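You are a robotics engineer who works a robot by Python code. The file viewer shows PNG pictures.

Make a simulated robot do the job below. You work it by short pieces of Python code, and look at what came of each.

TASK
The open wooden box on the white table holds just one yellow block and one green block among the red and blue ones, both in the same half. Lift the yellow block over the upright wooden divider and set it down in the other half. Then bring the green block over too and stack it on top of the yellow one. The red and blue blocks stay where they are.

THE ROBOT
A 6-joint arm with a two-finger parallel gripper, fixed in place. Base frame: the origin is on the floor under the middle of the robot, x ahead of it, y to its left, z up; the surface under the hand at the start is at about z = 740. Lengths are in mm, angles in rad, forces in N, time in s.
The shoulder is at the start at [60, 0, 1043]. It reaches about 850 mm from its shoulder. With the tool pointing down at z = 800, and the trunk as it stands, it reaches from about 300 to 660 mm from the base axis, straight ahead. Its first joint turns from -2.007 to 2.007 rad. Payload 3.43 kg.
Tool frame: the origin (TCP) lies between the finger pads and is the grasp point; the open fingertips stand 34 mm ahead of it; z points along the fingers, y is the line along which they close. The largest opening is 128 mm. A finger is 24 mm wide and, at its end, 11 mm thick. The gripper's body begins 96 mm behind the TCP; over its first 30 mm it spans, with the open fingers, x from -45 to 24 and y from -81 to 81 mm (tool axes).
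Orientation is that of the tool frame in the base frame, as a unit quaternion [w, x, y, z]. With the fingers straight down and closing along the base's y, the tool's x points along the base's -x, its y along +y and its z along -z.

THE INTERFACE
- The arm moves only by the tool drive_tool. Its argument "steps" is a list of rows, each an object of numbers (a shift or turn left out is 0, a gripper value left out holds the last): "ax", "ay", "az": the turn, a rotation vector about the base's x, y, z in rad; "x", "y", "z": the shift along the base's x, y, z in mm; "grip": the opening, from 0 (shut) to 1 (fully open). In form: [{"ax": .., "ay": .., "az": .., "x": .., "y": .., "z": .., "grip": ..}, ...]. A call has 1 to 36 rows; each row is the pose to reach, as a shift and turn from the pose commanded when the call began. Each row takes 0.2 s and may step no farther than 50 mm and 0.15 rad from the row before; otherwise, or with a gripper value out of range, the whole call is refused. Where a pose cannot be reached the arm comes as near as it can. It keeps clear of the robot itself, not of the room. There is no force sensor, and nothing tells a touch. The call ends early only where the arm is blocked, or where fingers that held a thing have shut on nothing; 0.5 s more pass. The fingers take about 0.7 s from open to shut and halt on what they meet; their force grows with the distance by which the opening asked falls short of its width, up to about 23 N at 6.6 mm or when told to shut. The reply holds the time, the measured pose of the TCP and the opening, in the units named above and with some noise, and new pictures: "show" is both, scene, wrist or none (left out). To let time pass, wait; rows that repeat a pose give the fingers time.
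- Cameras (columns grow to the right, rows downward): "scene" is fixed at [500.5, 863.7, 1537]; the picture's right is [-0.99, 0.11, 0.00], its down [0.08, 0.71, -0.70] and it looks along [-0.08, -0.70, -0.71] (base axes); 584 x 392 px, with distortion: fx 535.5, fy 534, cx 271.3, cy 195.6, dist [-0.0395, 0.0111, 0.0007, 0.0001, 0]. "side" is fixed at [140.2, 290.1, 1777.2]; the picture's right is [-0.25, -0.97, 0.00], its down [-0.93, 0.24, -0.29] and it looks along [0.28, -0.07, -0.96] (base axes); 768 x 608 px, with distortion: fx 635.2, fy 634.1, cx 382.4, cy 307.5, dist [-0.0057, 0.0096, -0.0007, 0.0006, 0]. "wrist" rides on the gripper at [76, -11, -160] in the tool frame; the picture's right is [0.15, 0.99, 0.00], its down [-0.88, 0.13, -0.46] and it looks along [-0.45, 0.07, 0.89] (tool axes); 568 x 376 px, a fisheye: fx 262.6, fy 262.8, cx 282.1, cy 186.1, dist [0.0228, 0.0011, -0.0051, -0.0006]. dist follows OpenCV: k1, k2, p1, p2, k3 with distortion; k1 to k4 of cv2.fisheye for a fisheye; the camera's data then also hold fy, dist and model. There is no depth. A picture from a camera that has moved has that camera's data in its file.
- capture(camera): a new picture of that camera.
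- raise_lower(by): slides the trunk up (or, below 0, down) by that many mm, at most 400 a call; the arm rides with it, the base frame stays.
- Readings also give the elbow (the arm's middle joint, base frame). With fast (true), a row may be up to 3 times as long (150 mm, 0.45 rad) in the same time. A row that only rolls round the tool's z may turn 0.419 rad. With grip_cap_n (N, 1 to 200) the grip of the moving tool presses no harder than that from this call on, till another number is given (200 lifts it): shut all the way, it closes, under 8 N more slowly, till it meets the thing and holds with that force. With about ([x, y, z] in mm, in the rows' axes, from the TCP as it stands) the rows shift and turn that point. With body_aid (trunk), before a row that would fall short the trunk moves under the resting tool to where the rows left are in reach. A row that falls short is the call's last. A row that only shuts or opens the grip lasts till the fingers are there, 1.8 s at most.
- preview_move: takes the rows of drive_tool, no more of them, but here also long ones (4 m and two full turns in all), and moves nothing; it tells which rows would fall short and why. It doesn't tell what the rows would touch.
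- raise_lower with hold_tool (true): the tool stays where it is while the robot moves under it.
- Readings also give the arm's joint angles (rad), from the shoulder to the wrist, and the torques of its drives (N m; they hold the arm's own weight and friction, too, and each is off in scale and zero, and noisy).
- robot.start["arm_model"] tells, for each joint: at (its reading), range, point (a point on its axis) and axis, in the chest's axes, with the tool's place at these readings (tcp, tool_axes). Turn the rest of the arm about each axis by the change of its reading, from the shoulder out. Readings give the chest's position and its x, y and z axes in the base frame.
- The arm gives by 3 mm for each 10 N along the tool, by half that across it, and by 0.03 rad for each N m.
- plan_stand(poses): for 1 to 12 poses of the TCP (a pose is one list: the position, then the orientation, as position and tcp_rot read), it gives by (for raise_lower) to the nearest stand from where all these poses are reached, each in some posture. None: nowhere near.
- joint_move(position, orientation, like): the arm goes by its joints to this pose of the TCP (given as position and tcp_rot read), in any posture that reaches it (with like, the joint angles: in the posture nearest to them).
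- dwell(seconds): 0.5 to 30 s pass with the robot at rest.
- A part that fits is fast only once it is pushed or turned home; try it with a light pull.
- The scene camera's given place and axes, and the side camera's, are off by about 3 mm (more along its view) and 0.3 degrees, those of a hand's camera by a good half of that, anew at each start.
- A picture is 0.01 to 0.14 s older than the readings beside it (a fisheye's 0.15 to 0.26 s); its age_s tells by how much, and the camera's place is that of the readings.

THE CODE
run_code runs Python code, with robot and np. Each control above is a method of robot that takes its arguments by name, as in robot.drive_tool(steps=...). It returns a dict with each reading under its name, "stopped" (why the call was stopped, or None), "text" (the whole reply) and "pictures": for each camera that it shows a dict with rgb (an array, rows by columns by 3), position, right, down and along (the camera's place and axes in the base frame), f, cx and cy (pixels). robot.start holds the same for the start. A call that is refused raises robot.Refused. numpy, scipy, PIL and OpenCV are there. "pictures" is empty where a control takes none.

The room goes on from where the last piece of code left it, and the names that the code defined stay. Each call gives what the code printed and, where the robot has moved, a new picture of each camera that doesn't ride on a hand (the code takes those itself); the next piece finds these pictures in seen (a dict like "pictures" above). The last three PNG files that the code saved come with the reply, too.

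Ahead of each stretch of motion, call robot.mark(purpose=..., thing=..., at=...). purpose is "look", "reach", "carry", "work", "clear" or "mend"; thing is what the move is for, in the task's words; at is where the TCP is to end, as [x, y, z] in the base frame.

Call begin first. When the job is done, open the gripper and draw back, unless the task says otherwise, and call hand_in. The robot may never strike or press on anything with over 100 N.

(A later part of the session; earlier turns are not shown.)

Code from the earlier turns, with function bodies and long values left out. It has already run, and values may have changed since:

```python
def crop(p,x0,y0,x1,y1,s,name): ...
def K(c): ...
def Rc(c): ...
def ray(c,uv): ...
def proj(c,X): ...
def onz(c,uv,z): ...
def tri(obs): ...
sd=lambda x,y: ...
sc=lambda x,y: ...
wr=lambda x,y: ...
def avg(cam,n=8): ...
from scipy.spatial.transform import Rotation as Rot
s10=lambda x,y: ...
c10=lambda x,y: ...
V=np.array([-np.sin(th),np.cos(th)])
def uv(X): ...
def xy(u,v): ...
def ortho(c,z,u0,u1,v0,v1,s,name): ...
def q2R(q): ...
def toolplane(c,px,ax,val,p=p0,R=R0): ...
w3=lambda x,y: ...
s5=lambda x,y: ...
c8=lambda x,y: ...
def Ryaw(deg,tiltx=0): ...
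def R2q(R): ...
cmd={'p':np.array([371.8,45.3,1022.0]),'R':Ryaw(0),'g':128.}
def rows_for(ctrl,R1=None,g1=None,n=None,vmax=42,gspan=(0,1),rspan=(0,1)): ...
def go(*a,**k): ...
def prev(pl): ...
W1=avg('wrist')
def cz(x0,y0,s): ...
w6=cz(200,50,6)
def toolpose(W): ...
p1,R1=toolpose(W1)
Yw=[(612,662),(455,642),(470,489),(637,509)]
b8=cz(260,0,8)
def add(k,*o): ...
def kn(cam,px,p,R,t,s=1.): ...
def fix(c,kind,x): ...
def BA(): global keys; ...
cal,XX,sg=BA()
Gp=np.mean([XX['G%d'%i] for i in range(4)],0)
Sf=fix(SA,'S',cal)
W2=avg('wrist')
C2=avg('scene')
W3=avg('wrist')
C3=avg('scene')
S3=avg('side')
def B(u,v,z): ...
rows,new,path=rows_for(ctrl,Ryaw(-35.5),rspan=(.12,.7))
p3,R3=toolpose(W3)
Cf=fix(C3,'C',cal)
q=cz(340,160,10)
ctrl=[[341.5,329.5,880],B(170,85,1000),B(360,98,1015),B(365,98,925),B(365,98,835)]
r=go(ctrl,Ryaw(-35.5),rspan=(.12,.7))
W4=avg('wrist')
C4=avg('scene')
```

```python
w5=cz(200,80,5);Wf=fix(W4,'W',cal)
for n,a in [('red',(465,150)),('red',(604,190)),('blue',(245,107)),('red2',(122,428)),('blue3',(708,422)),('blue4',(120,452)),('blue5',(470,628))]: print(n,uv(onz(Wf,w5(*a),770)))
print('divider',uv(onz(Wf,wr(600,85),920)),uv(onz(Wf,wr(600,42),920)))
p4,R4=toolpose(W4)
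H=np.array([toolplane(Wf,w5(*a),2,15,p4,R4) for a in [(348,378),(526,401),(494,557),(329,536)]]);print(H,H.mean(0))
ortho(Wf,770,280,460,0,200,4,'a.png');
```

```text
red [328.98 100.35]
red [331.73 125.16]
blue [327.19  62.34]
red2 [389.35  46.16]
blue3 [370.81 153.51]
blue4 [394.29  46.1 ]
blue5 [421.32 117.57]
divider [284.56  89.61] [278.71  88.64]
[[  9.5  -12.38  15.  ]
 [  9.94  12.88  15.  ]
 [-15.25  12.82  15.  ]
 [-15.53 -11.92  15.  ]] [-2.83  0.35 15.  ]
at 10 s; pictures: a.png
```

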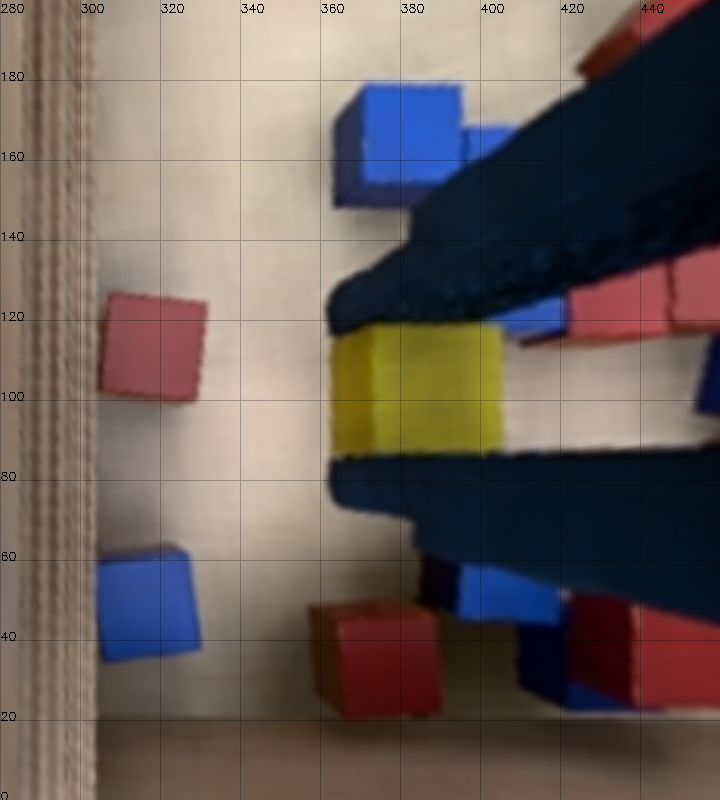

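```python
r=go([B(365,98,784.7)],n=6)
W5=avg('wrist')
robot.mark(purpose='clear',thing='yellow block',at=[float(a) for a in B(365,98,900)])
r=robot.drive_tool(steps=[{'grip':42/128}]); cmd['g']=42; print(r['text'])
W6=avg('wrist');S6=avg('side')
print(toolpose(W5)[0],toolpose(W6)[0])
crop(W5,200,80,400,260,5,'a.png')
crop(W6,200,80,400,260,5,'b.png')
# green clearance
Wf=fix(W1,'W',cal)
print([uv(onz(Wf,b8(*a),817.5)) for a in [(647,30),(300,297),(0,572)]],uv(Gp))
print([uv(onz(Wf,b8(*a),817.5)) for a in [(900,305),(1119,620)]])
print([uv(XX[k]) for k in ('B0','B2','B3')])
for tilt in (0,3,4,5):
  R=Ryaw(-46,tilt); p=Gp+np.array([0,0,-10])-R@np.array([0,0,25.])
  print(tilt,p,[ (uv(p+R@np.array([x,y,z])),) for x in(-12,12) for y,z in((-27.5,34),(-32.5,-9))])
```

```text
t: 11.3
position: [553.4, 198.1, 785.2]
tcp_rot: [-0.002, 0.304, 0.953, -0.001]
width: 24.5
joint angles: [-0.382, 0.972, 0.0, 1.211, 0.0, 0.96, 0.997]
joint torques: [-0.8, -16.93, 0.44, -5.04, -0.11, -0.04, 0.1]
elbow: [308.8, 98.2, 1181.5]
joints allow a turn about the tool's z of: [1.92, -4.014]
trunk travel left (down, up): [-723.0, 267.0]
chest position: [0.1, -0.3, 1043.2]
chest axes: [[1.0, 0.0, 0.0002], [0.0, 1.0, 0.0001], [-0.0002, -0.0001, 1.0]]
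t: 11.8
position: [554.3, 199.1, 785.3]
tcp_rot: [-0.001, 0.304, 0.953, -0.001]
width: 42.7
joint angles: [-0.382, 0.972, 0.0, 1.213, 0.0, 0.956, 0.997]
joint torques: [-0.38, -17.3, 0.35, -5.4, -0.05, 0.18, 0.03]
elbow: [308.8, 98.2, 1181.5]
joints allow a turn about the tool's z of: [1.92, -4.014]
trunk travel left (down, up): [-723.0, 267.0]
chest position: [0.3, -0.2, 1043.1]
chest axes: [[1.0, 0.0, 0.0], [0.0, 1.0, 0.0], [0.0, 0.0, 1.0]]
[552.99 197.43 784.23] [553.99 197.06 782.74]
[array([11.08, 15.5 ]), array([49.41, 14.15]), array([84.09, 14.21])] [44.7  50.87]
[array([ 9.65, 47.43]), array([10.77, 82.04])]
[array([95.27, 42.15]), array([65.02, 24.31]), array([71.43, 48.4 ])]
0 [266.64 346.44 785.02] [(array([51.5 , 21.65]),), (array([50.59, 16.73]),), (array([27.9 , 26.01]),), (array([26.99, 21.1 ]),)]
3 [267.58 347.34 784.99] [(array([51.42, 21.22]),), (array([50.92, 18.53]),), (array([27.82, 25.59]),), (array([27.32, 22.89]),)]
4 [267.89 347.65 784.96] [(array([51.4, 21.1]),), (array([51.03, 19.14]),), (array([27.8 , 25.46]),), (array([27.43, 23.51]),)]
5 [268.21 347.95 784.93] [(array([51.37, 20.98]),), (array([51.15, 19.77]),), (array([27.77, 25.35]),), (array([27.55, 24.13]),)]
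at 12 s; pictures: scene, side, a.png, b.png
```

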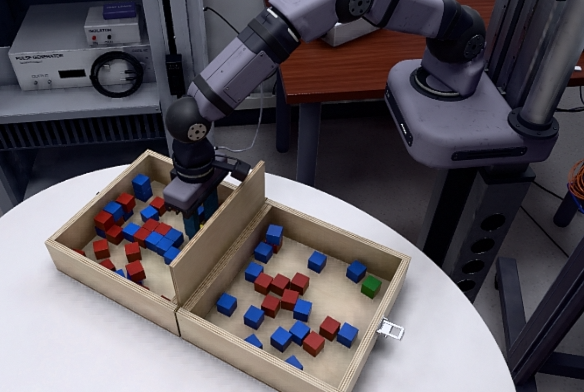

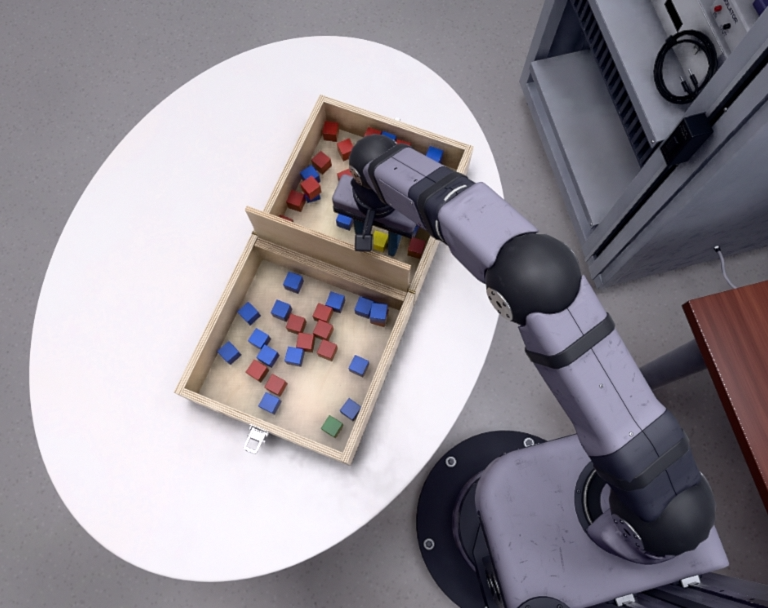

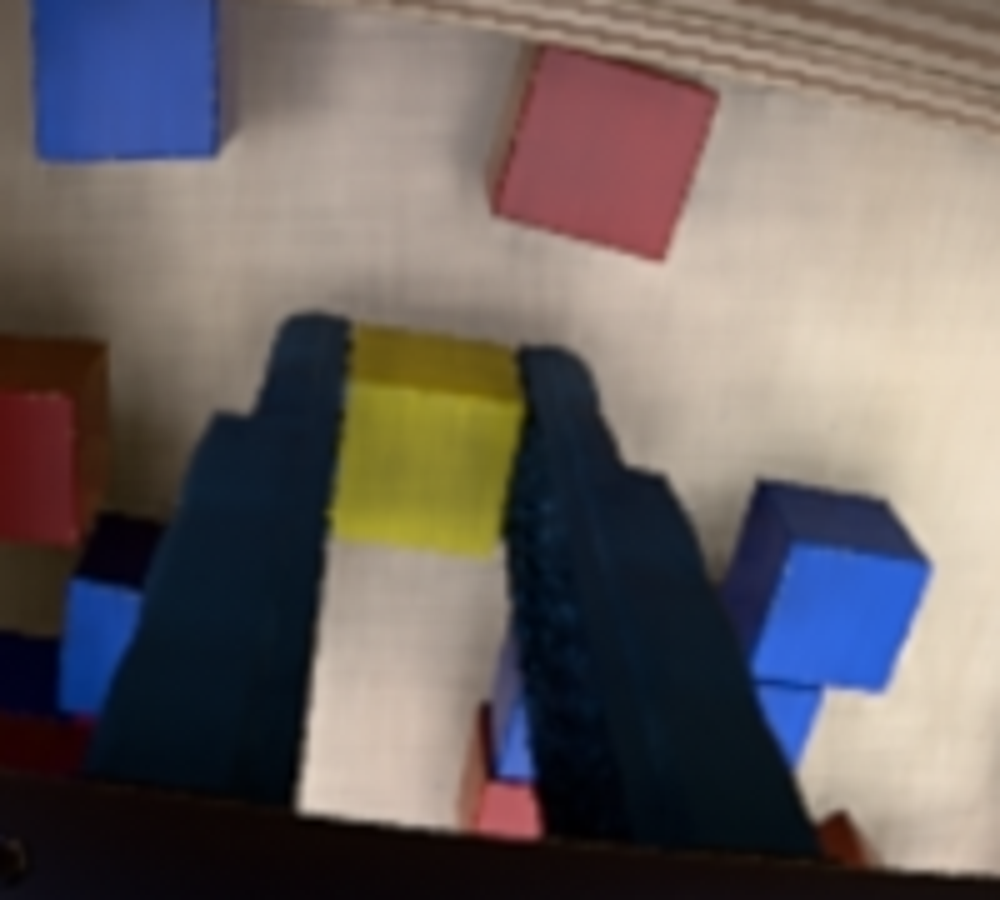

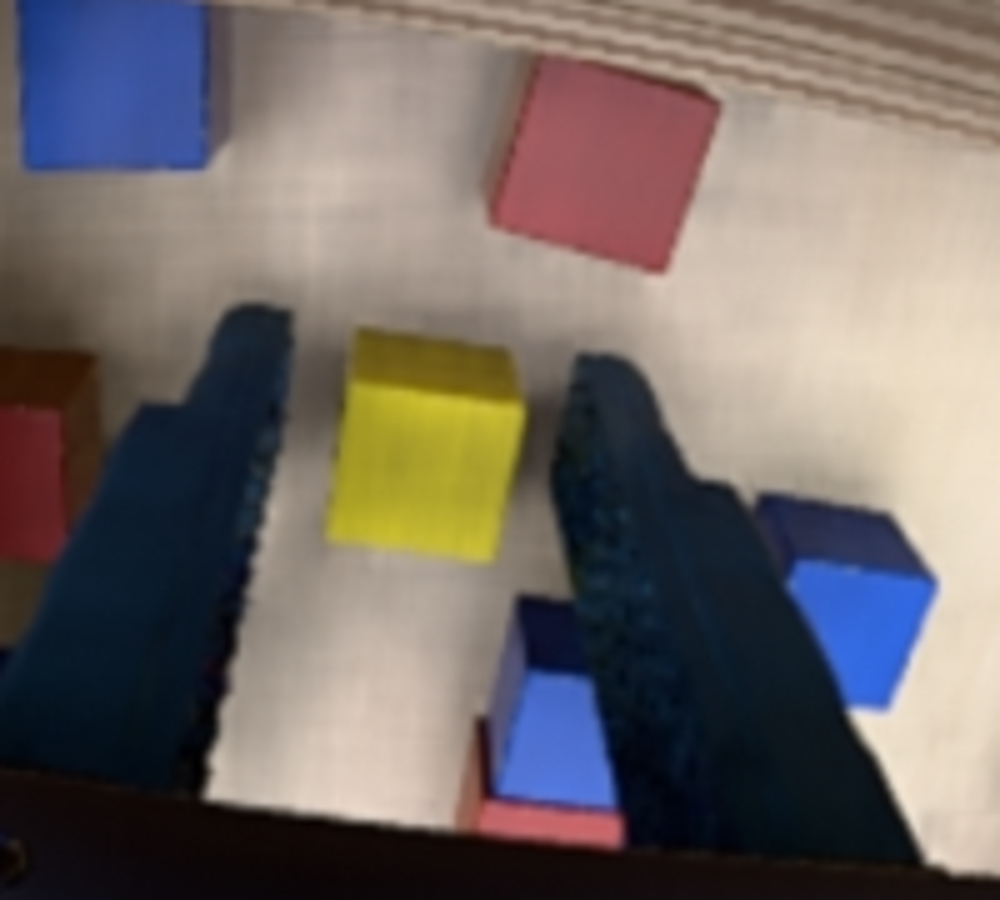

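```python
Rg=Ryaw(-45.7,3); pg=Gp+np.array([0,0,-10])+np.r_[V*0.5,0]-Rg@np.array([0,0,25.5])
hov=pg-Rg[:,2]*60
robot.mark(purpose='reach',thing='green block',at=[float(a) for a in pg])
ctrl=[B(365,98,915),B(358,98,1015),B(200,75,1015),pg-Rg[:,2]*175,hov]
rows,new,path=rows_for(ctrl,Rg,33,rspan=(.25,.8),gspan=(.5,.52))
for p in path: print(uv(p),p[2].round())
pv=robot.preview_move(steps=rows)['text'];print(pv)
if 'every row' in pv:
    r=go(ctrl,Rg,33,rspan=(.25,.8),gspan=(.5,.52))
    import time; time.sleep(.4)
    W7=avg('wrist');C7=avg('scene');S7=avg('side')
    print(toolpose(W7)[0],cmd['p'])
    crop(W7,180,60,400,260,5,'a.png');crop(C7,310,200,430,320,7,'b.png');crop(S7,330,190,440,280,8,'c.png')
```

```text
[365.  98.] 788.0
[364.99  98.  ] 798.0
[364.95  98.  ] 814.0
[364.85  98.  ] 835.0
[364.64  98.  ] 860.0
[364.22  98.  ] 890.0
[363.45  98.  ] 923.0
[361.93  98.  ] 958.0
[350.25  96.65] 993.0
[316.23  91.88] 1011.0
[276.61  86.15] 1015.0
[236.44  80.64] 1013.0
[196.84  75.78] 1007.0
[158.68  71.66] 999.0
[122.74  68.3 ] 987.0
[91.8  65.31] 970.0
[69.97 62.58] 946.0
[57.04 60.35] 920.0
[50.26 58.63] 895.0
[47.11 57.36] 874.0
[45.88 56.48] 859.0
[45.54 55.96] 849.0
[45.49 55.78] 845.0
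every row is in reach
t: 16.9
position: [269.5, 350.0, 844.8]
tcp_rot: [-0.011, 0.388, 0.921, -0.025]
width: 33.3
joint angles: [-1.021, 0.531, 0.0, 1.815, 0.019, 0.848, 1.805]
joint torques: [-0.69, -12.87, 0.49, -4.44, -0.03, 0.07, 0.12]
elbow: [155.1, 154.4, 1280.7]
joints allow a turn about the tool's z of: [1.222, -4.712]
trunk travel left (down, up): [-723.0, 267.0]
chest position: [0.3, -0.2, 1043.1]
chest axes: [[1.0, 0.0, 0.0], [0.0, 1.0, 0.0001], [0.0, -0.0001, 1.0]]
[268.58 349.43 843.64] [270.13 349.97 845.41]
at 17 s; pictures: scene, side, a.png, b.png, c.png
```

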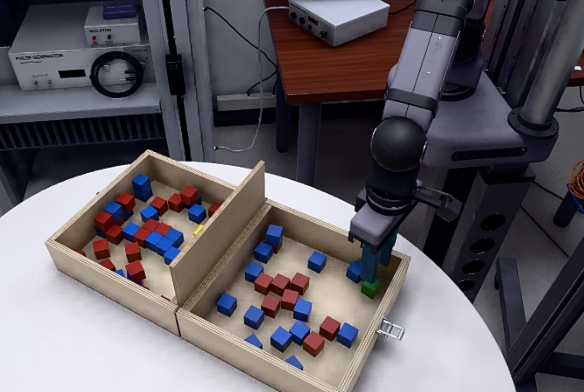

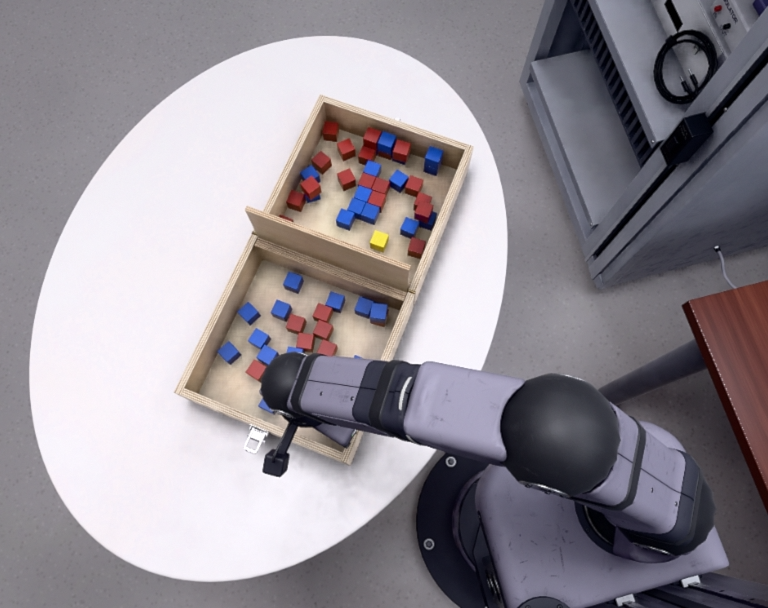

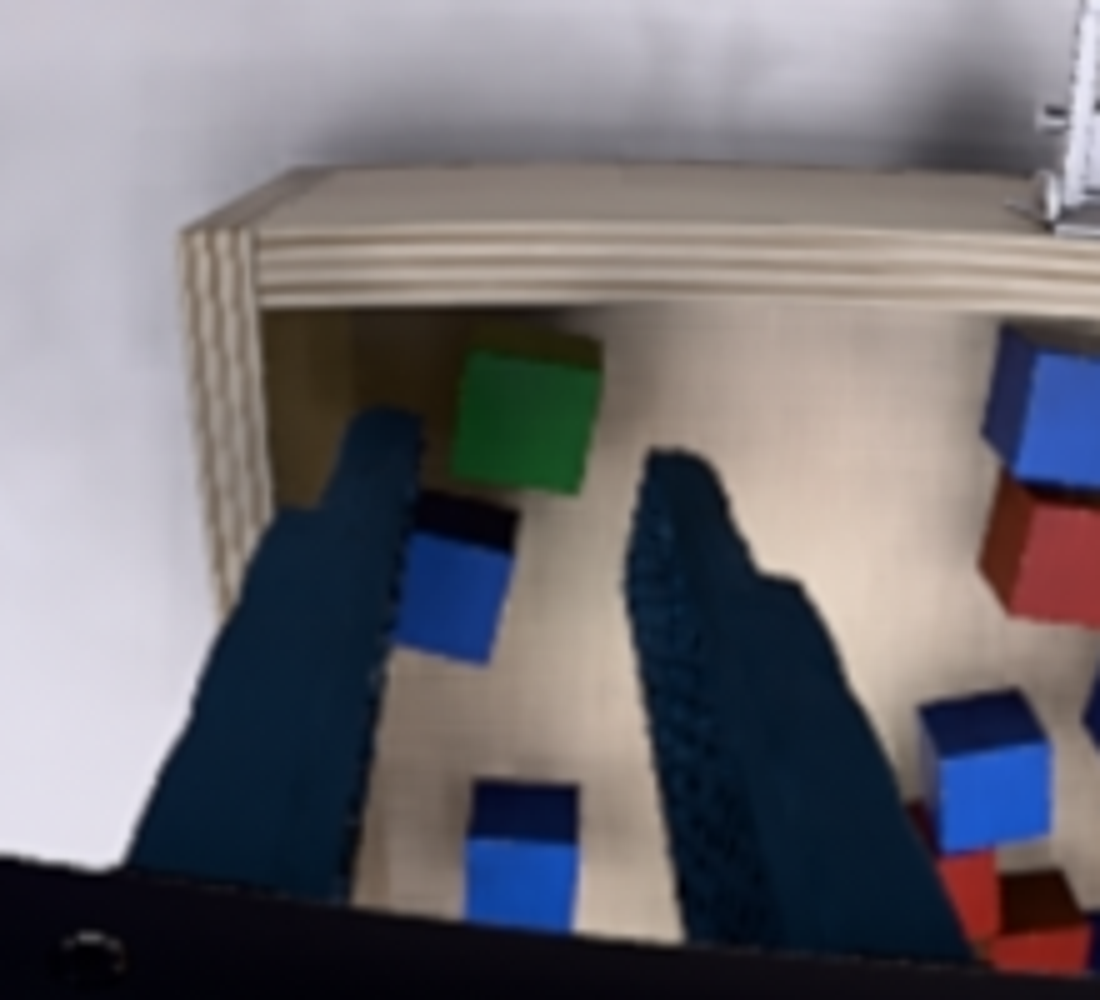

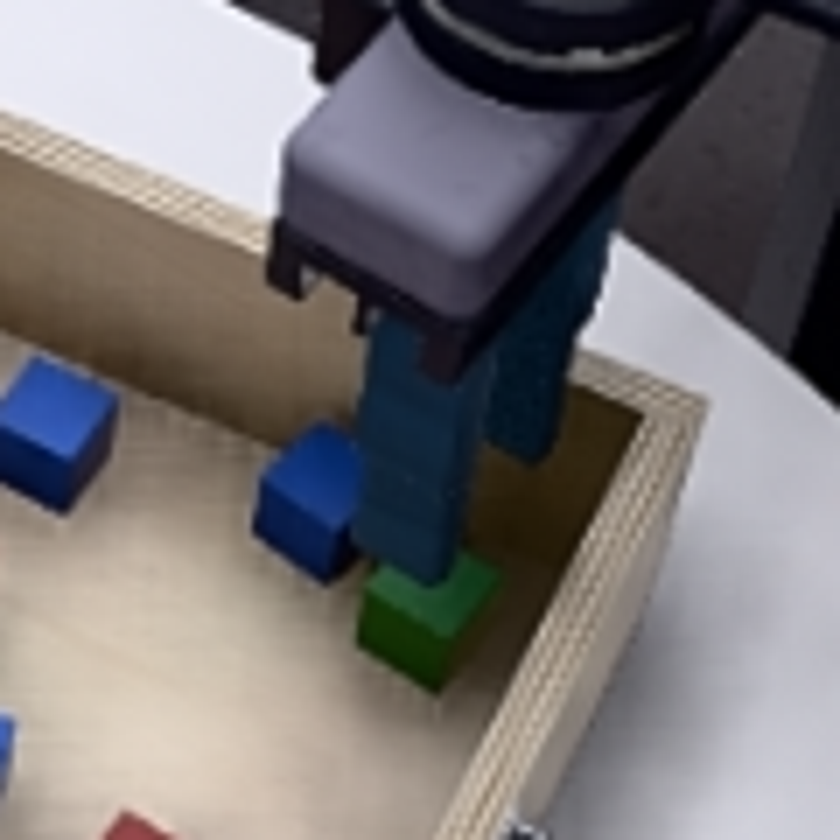

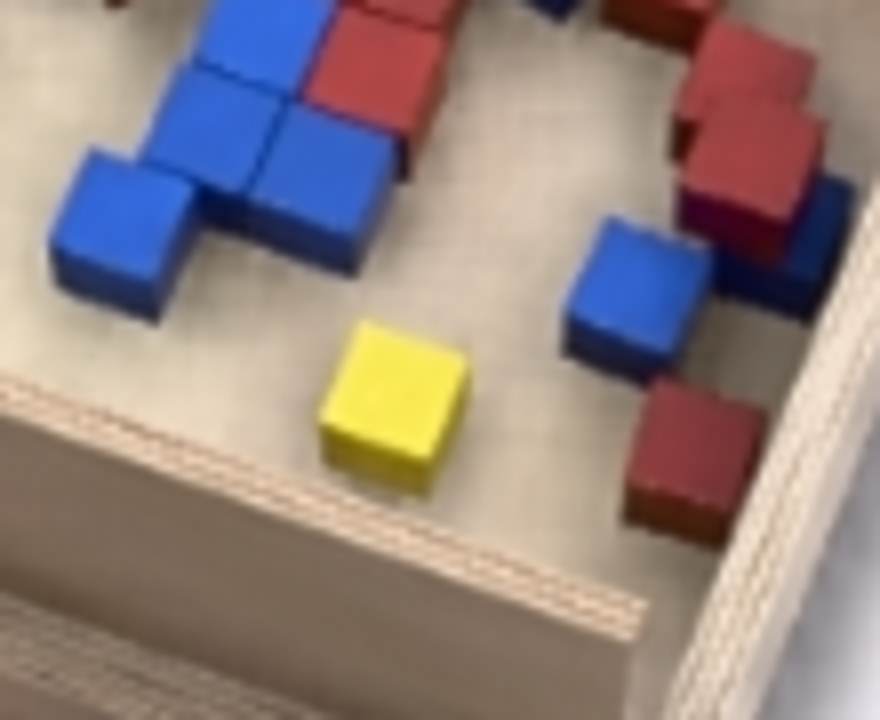

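```python
q=cz(180,60,5);Wf=fix(W7,'W',cal);p7,R7=toolpose(W7)
G=np.array([onz(Wf,q(*a),770) for a in [(468,350),(602,369),(579,495),(449,477)]]);print(G.mean(0),(G-p7)@R7,(G.mean(0)-p7)@R7)
print('wall',[(onz(Wf,q(*a),817.5)-p7)@R7 for a in [(261,311),(275,505)]])
print('blue',[(onz(Wf,q(*a),770)-p7)@R7 for a in [(511,556),(415,529)]])
print('tips',[toolplane(Wf,q(*a),2,34,p7,R7) for a in [(424,416),(649,449)]])
print('step',[toolplane(Wf,q(*a),0,12,p7,R7) for a in [(277,508),(802,583)]])
Wf=fix(W1,'W',cal);print('yellow then',(np.mean([onz(Wf,w6(*a),770) for a in Yw],0)-p1)@R1)
q=cz(330,190,8);Yn=np.array([onz(Sf,q(*a),770) for a in [(361,319),(472,353),(430,437),(318,402)]]);print(Yn.mean(0),uv(Yn.mean(0)))
Wf=fix(W6,'W',cal);Yn2=np.array([onz(Wf,w5(*a),770) for a in [(346,385),(527,407),(496,564),(327,542)]]);print(Yn2.mean(0),uv(Yn2.mean(0)))
```

```text
[265.45 347.19 770.  ] [[ 12.54 -12.09  74.42]
 [ 13.1   12.39  73.11]
 [-11.71  12.42  73.05]
 [-12.35 -12.2   74.36]] [ 0.4   0.13 73.74]
wall [array([ 26.36, -42.9 ,  28.53]), array([ -3.61, -38.15,  28.2 ])]
blue [array([-26.27,   1.71,  73.58]), array([-23.92, -17.25,  74.6 ])]
tips [array([ 11.91, -17.35,  34.  ]), array([11.96, 17.6 , 34.  ])]
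step [array([ 12.  , -32.57, -10.16]), array([ 12.  ,  33.22, -10.1 ])]
yellow then [-0.38  5.63 74.63]
[558.29 194.9  770.  ] [370.11  96.98]
[556.44 195.65 770.  ] [368.18  96.52]
at 17 s; pictures: none, as the robot has not moved
```

```python
r=go([pg],n=6)
ok=r['stopped'] is None and abs(r['position'][2]-pg[2])<3
if ok:
    r=robot.drive_tool(steps=[{'grip':0}]); cmd['g']=0; print(r['text'])
W8=avg('wrist');C8=avg('scene');print(toolpose(W8)[0])
crop(W8,200,80,400,260,5,'a.png');crop(C8,310,200,430,320,7,'b.png')
```

```text
t: 18.4
position: [268.1, 349.2, 784.7]
tcp_rot: [-0.011, 0.388, 0.921, -0.026]
width: 33.3
joint angles: [-1.025, 0.656, 0.0, 1.843, 0.023, 0.696, 1.803]
joint torques: [-0.61, -14.48, 0.46, -3.98, -0.04, 0.1, 0.08]
elbow: [167.2, 178.1, 1256.1]
joints allow a turn about the tool's z of: [1.222, -4.712]
trunk travel left (down, up): [-723.0, 267.0]
chest position: [0.4, -0.0, 1043.1]
chest axes: [[1.0, 0.0, -0.0001], [0.0, 1.0, -0.0002], [0.0001, 0.0002, 1.0]]
t: 18.9
position: [268.3, 349.4, 785.1]
tcp_rot: [-0.011, 0.388, 0.921, -0.026]
width: 24.7
joint angles: [-1.025, 0.654, 0.0, 1.841, 0.023, 0.696, 1.803]
joint torques: [-0.61, -13.75, 0.42, -3.28, -0.04, 0.19, 0.12]
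elbow: [166.1, 178.3, 1257.4]
joints allow a turn about the tool's z of: [1.222, -4.712]
trunk travel left (down, up): [-723.0, 267.0]
chest position: [0.3, -0.2, 1043.1]
chest axes: [[1.0, 0.0, 0.0], [0.0, 1.0, 0.0], [0.0, 0.0, 1.0]]
[266.34 348.58 783.97]
at 19 s; pictures: scene, side, a.png, b.png
```

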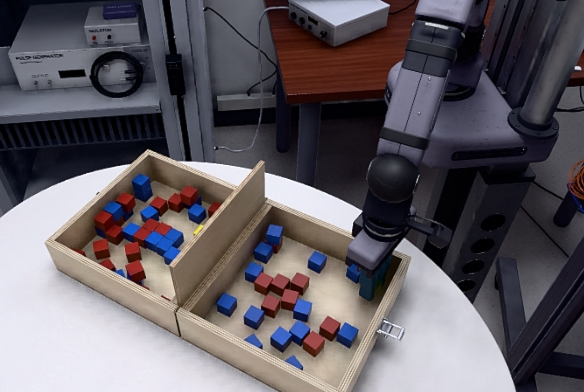

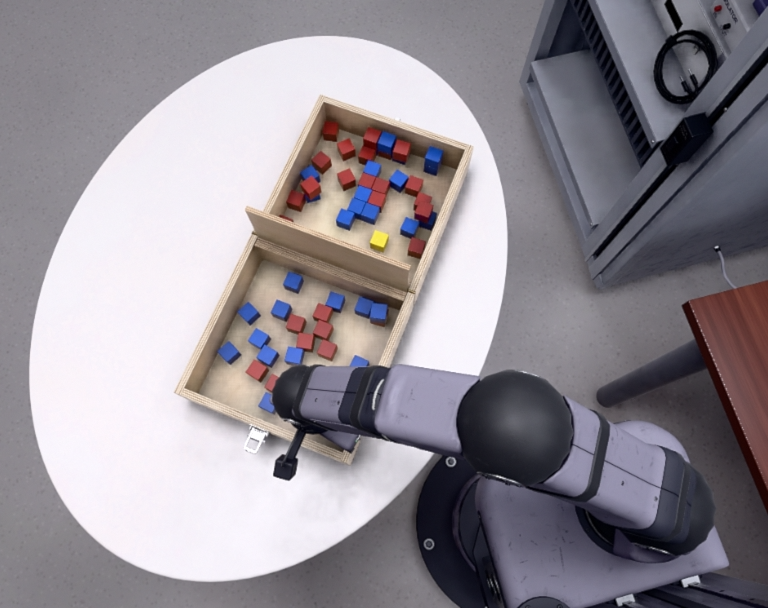

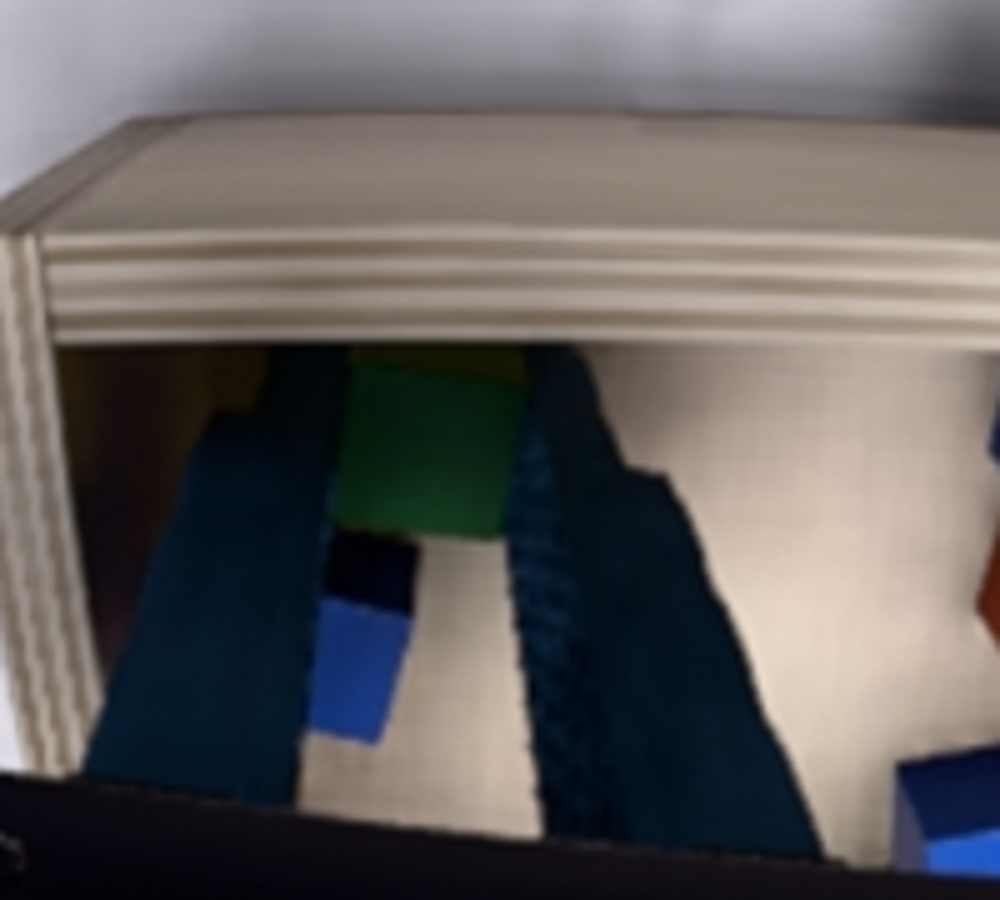

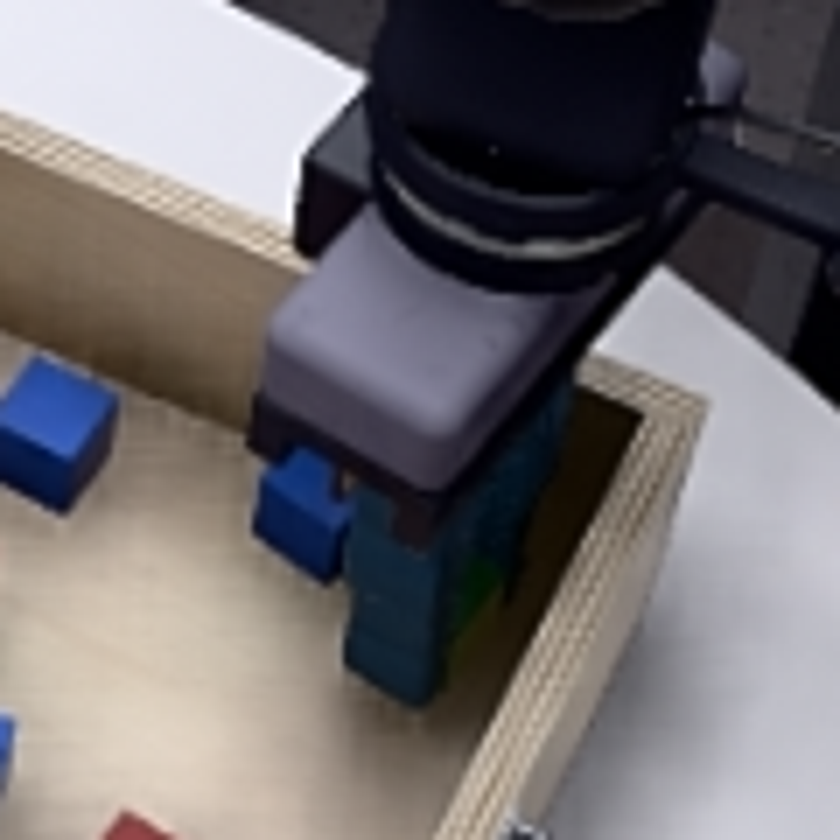

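```python
robot.mark(purpose='carry',thing='green block',at=[float(a) for a in B(368,97.7,810)])
ctrl=[pg-Rg[:,2]*110,B(130,68,1000),B(362,97.7,1020),B(368,97.7,925),B(368,97.7,840)]
rows,new,path=rows_for(ctrl,Ryaw(-35.5),rspan=(.15,.7))
for p in path: print(uv(p),p[2].round())
pv=robot.preview_move(steps=rows)['text'];print(pv)
if 'every row' in pv:
    r=go(ctrl,Ryaw(-35.5),rspan=(.15,.7))
    time.sleep(.4)
    W9=avg('wrist');C9=avg('scene');S9=avg('side')
    print(toolpose(W9)[0],cmd['p'])
    crop(W9,240,100,340,210,10,'a.png');crop(C9,170,180,240,250,10,'b.png');crop(S9,340,195,420,275,10,'c.png')
```

```text
[44.98 52.86] 789.0
[45.21 53.37] 799.0
[45.96 54.21] 814.0
[47.78 55.35] 835.0
[51.47 56.82] 860.0
[58.25 58.62] 888.0
[69.85 60.76] 919.0
[88.56 63.24] 948.0
[116.39  66.55] 973.0
[150.99  70.82] 990.0
[188.98  75.59] 1002.0
[228.33  80.59] 1008.0
[267.79  85.64] 1011.0
[306.45  90.55] 1011.0
[342.51  95.08] 1002.0
[364.51  97.67] 977.0
[366.4  97.7] 944.0
[367.27  97.7 ] 915.0
[367.71  97.7 ] 890.0
[367.91  97.7 ] 869.0
[367.98  97.7 ] 853.0
[368.   97.7] 843.0
[368.   97.7] 840.0
every row is in reach
t: 20.6
position: [285.3, 343.2, 899.7]
tcp_rot: [-0.012, 0.384, 0.923, -0.022]
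width: 0.1
joint angles: [-0.983, 0.435, 0.0, 1.759, 0.017, 0.997, 1.761]
joint torques: [-0.76, -12.11, 0.34, -5.37, -0.12, 0.21, 0.1]
elbow: [145.1, 129.5, 1298.1]
joints allow a turn about the tool's z of: [1.222, -4.712]
trunk travel left (down, up): [-723.0, 267.0]
chest position: [0.3, -0.4, 1043.1]
chest axes: [[1.0, 0.0, 0.0], [0.0, 1.0, 0.0002], [0.0, -0.0002, 1.0]]
stopped in row 7: the held thing left the tool; the commanded pose is now the measured one
[284.47 343.88 899.11] [556.98 196.72 840.  ]
at 21 s; pictures: scene, side, a.png, b.png, c.png
```

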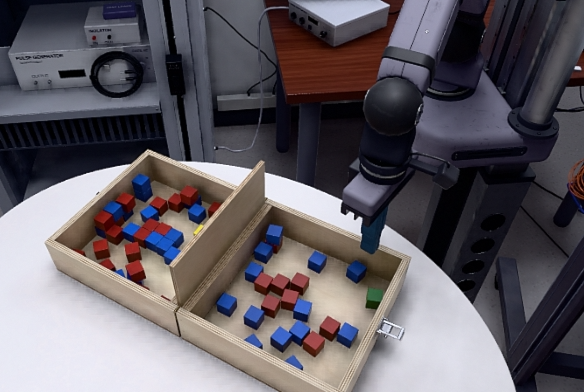

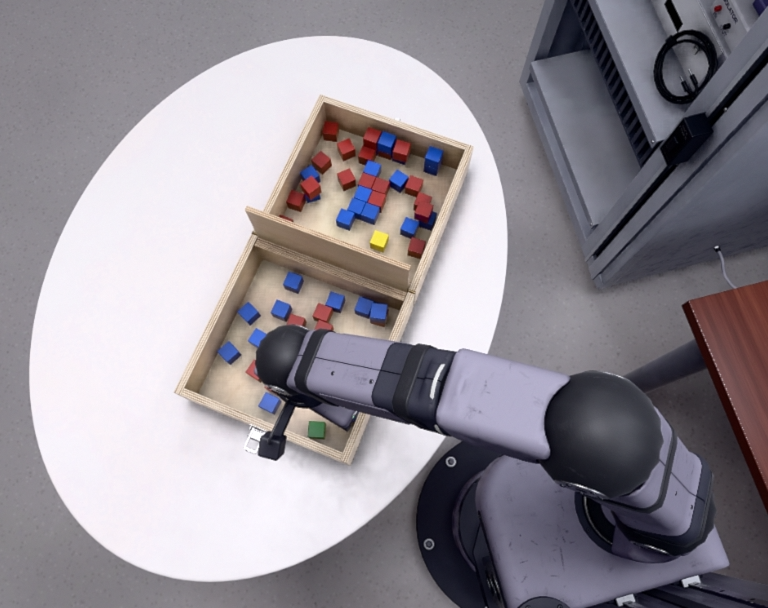

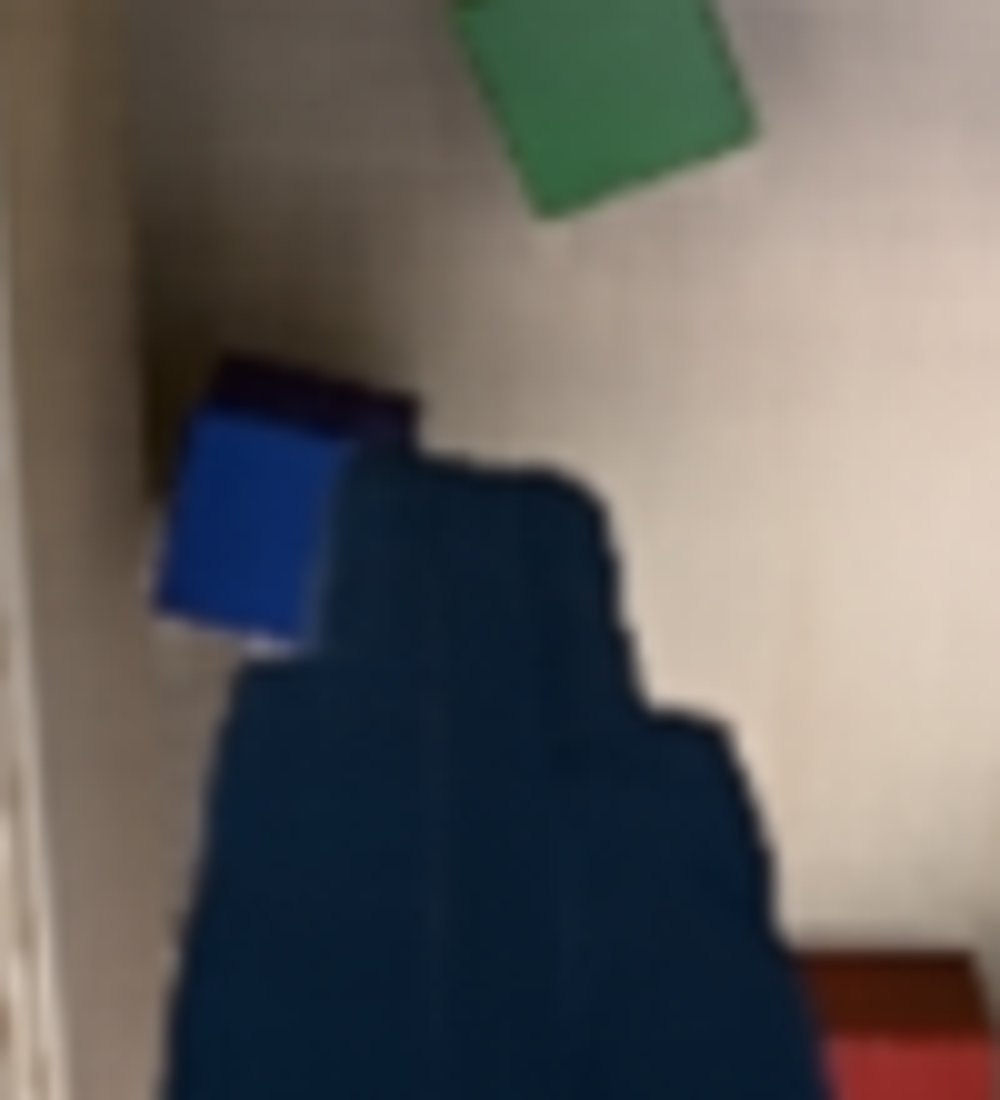

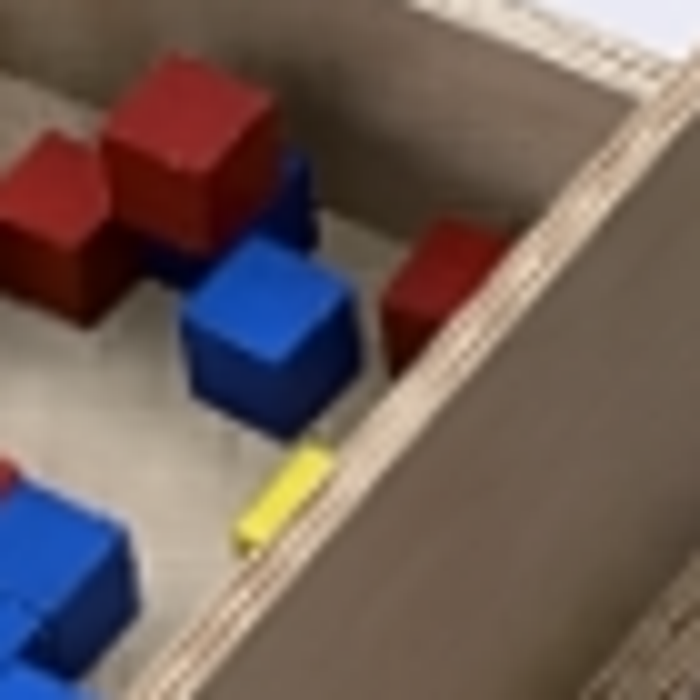

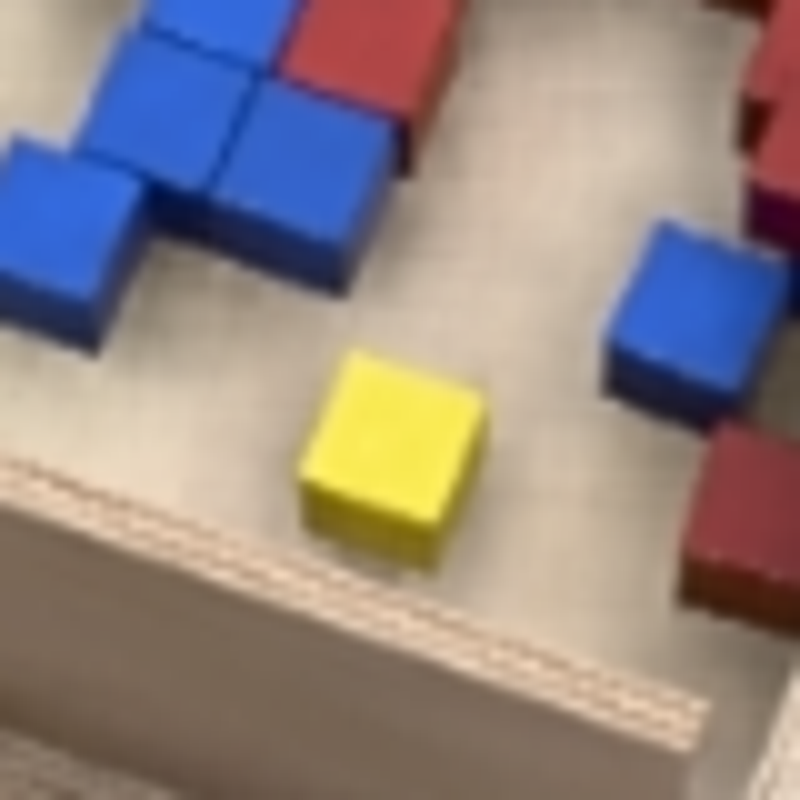

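```python
p9,R9=toolpose(W9)
print(p9,r['position'],R2q(R9))
crop(W9,200,30,400,200,6,'a.png');crop(C9,330,260,410,330,10,'b.png');crop(S9,280,395,360,470,10,'c.png')
```

```text
[284.47 343.88 899.11] [285.3, 343.2, 899.7] [-0.011905353799026063, 0.38318324940037546, 0.9233568355208144, -0.021000338732442475]
at 21 s; pictures: a.png, b.png, c.png
```

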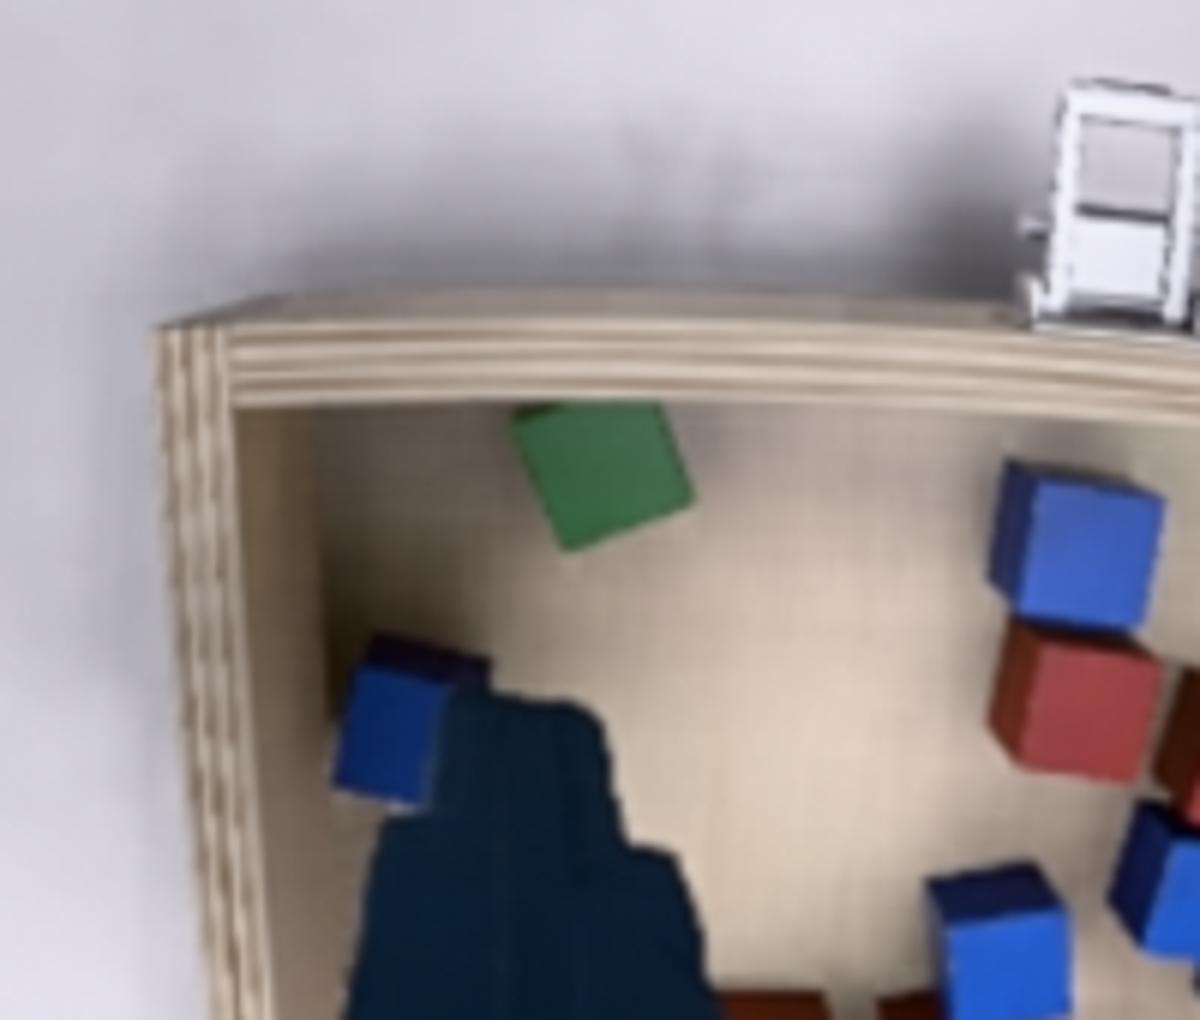

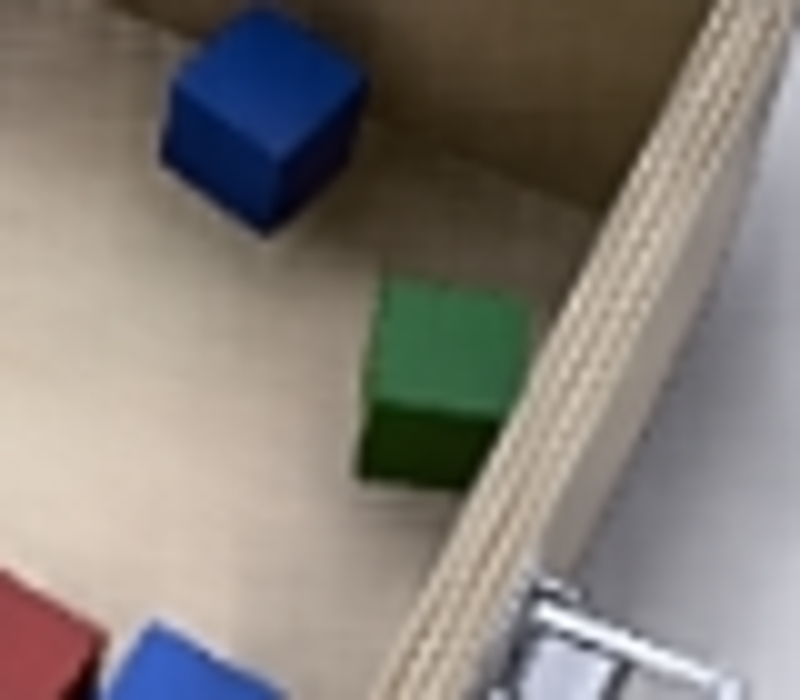

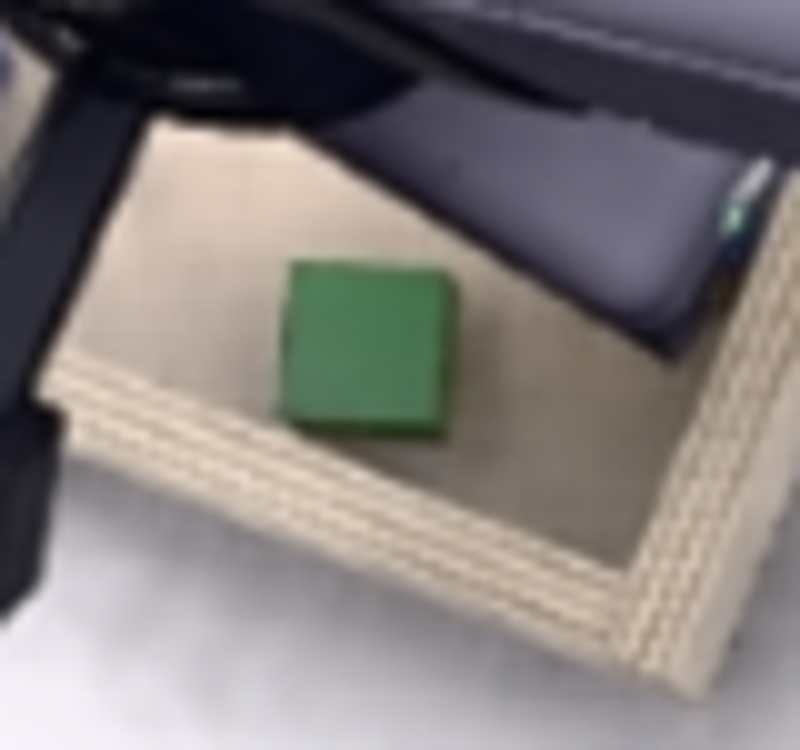

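```python
q=cz(280,395,10);G=np.array([onz(Sf,q(*a),770) for a in [(291,259),(447,268),(440,425),(279,415)]])
Gu=np.array([uv(g) for g in G]);d=np.roll(Gu,-1,0)-Gu;print(Gu,Gu.mean(0),np.linalg.norm(d,axis=1),np.degrees(np.arctan2(d[:,1],d[:,0]))%90)
q=cz(200,30,6);Wf=fix(W9,'W',cal);G2=np.array([uv(onz(Wf,q(*a),770)) for a in [(697,500),(567,554),(513,424)]]);d=np.diff(G2,axis=0);print(G2,(G2[0]+G2[2])/2,np.linalg.norm(d,axis=1),np.degrees(np.arctan2(d[:,1],d[:,0]))%90)
print('wall',[uv(onz(Wf,q(*a),817.5)) for a in [(234,409),(600,401),(900,407)]])
q=cz(330,260,10);print([uv(onz(fix(C9,'C',cal),q(*a),770)) for a in [(365,398),(383,274),(526,290)]])
```

```text
[[38.64 87.1 ]
 [46.21 63.61]
 [23.3  55.25]
 [15.62 79.36]] [30.94 71.33] [24.68 24.39 25.31 24.28] [17.88 20.04 17.66 18.58]
[[39.75 88.2 ]
 [50.17 64.4 ]
 [25.85 54.7 ]] [32.8  71.45] [25.98 26.18] [23.63 21.74]
wall [array([16.25, 14.01]), array([16.08, 69.75]), array([ 15.85, 115.34])]
[array([39.73, 87.41]), array([46.69, 62.39]), array([23.95, 53.47])]
at 21 s; pictures: none, as the robot has not moved
```

```python
cmd.update(p=np.array([285.1,343.4,899.6]),R=(Rot.from_matrix([R9,q2R(r['tcp_rot'])]).mean().as_matrix()),g=0)
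def go(*a,**k):
    rows,new,path=rows_for(*a,**k)
    r=robot.drive_tool(steps=rows); cmd.update(new); print(r['text'])
    if r['stopped']: cmd.update(p=np.array(r['position']),R=q2R(r['tcp_rot']))
    return r
def Rp(yaw): return Ryaw(yaw)@Rot.from_euler('y',3,degrees=True).as_matrix()
Rg=Rp(-16.5); Gp=np.array(B(31.2,70.9,770))
pg=Gp+np.array([0,0,-12.5])-Rg@np.array([4.,0,26.5]); hov=pg-Rg[:,2]*65
print(pg,uv(pg),uv(hov),[(uv(pg+Rg@np.array([12,y,z])),(pg+Rg@np.array([-12,y,z]))[2]) for y,z in((27.5,34),(33.3,-9))])
assert uv(hov)[0]>uv(pg)[0]
robot.mark(purpose='mend',thing='green block',at=[float(a) for a in pg])
r=go([pg-Rg[:,2]*105,hov],Rg,33,n=7,rspan=(0,.8),gspan=(0,.03))
time.sleep(.4)
W10=avg('wrist');C10=avg('scene');print(toolpose(W10)[0],cmd['p'])
crop(W10,200,60,400,230,6,'a.png');crop(C10,330,240,410,330,10,'b.png')
```

```text
[272.45 369.05 783.75] [36.29 72.65] [39.5  73.76] [(array([14.31, 94.17]), np.float64(749.1729031894536)), (array([ 14.55, 100.38]), np.float64(792.1139731839003))]
t: 22.4
position: [276.3, 369.0, 848.2]
tcp_rot: [-0.025, 0.144, 0.989, 0.002]
width: 32.8
joint angles: [-1.012, 0.548, 0.0, 1.766, 0.065, 0.843, 1.258]
joint torques: [-0.53, -13.22, 0.18, -5.2, -0.08, 0.07, 0.01]
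elbow: [157.7, 157.0, 1277.4]
joints allow a turn about the tool's z of: [1.745, -4.189]
trunk travel left (down, up): [-723.0, 267.0]
chest position: [0.3, -0.2, 1043.1]
chest axes: [[1.0, 0.0, 0.0], [0.0, 1.0, 0.0], [0.0, 0.0, 1.0]]
[275.63 367.56 847.98] [275.71 368.09 848.67]
at 22 s; pictures: scene, side, a.png, b.png
```

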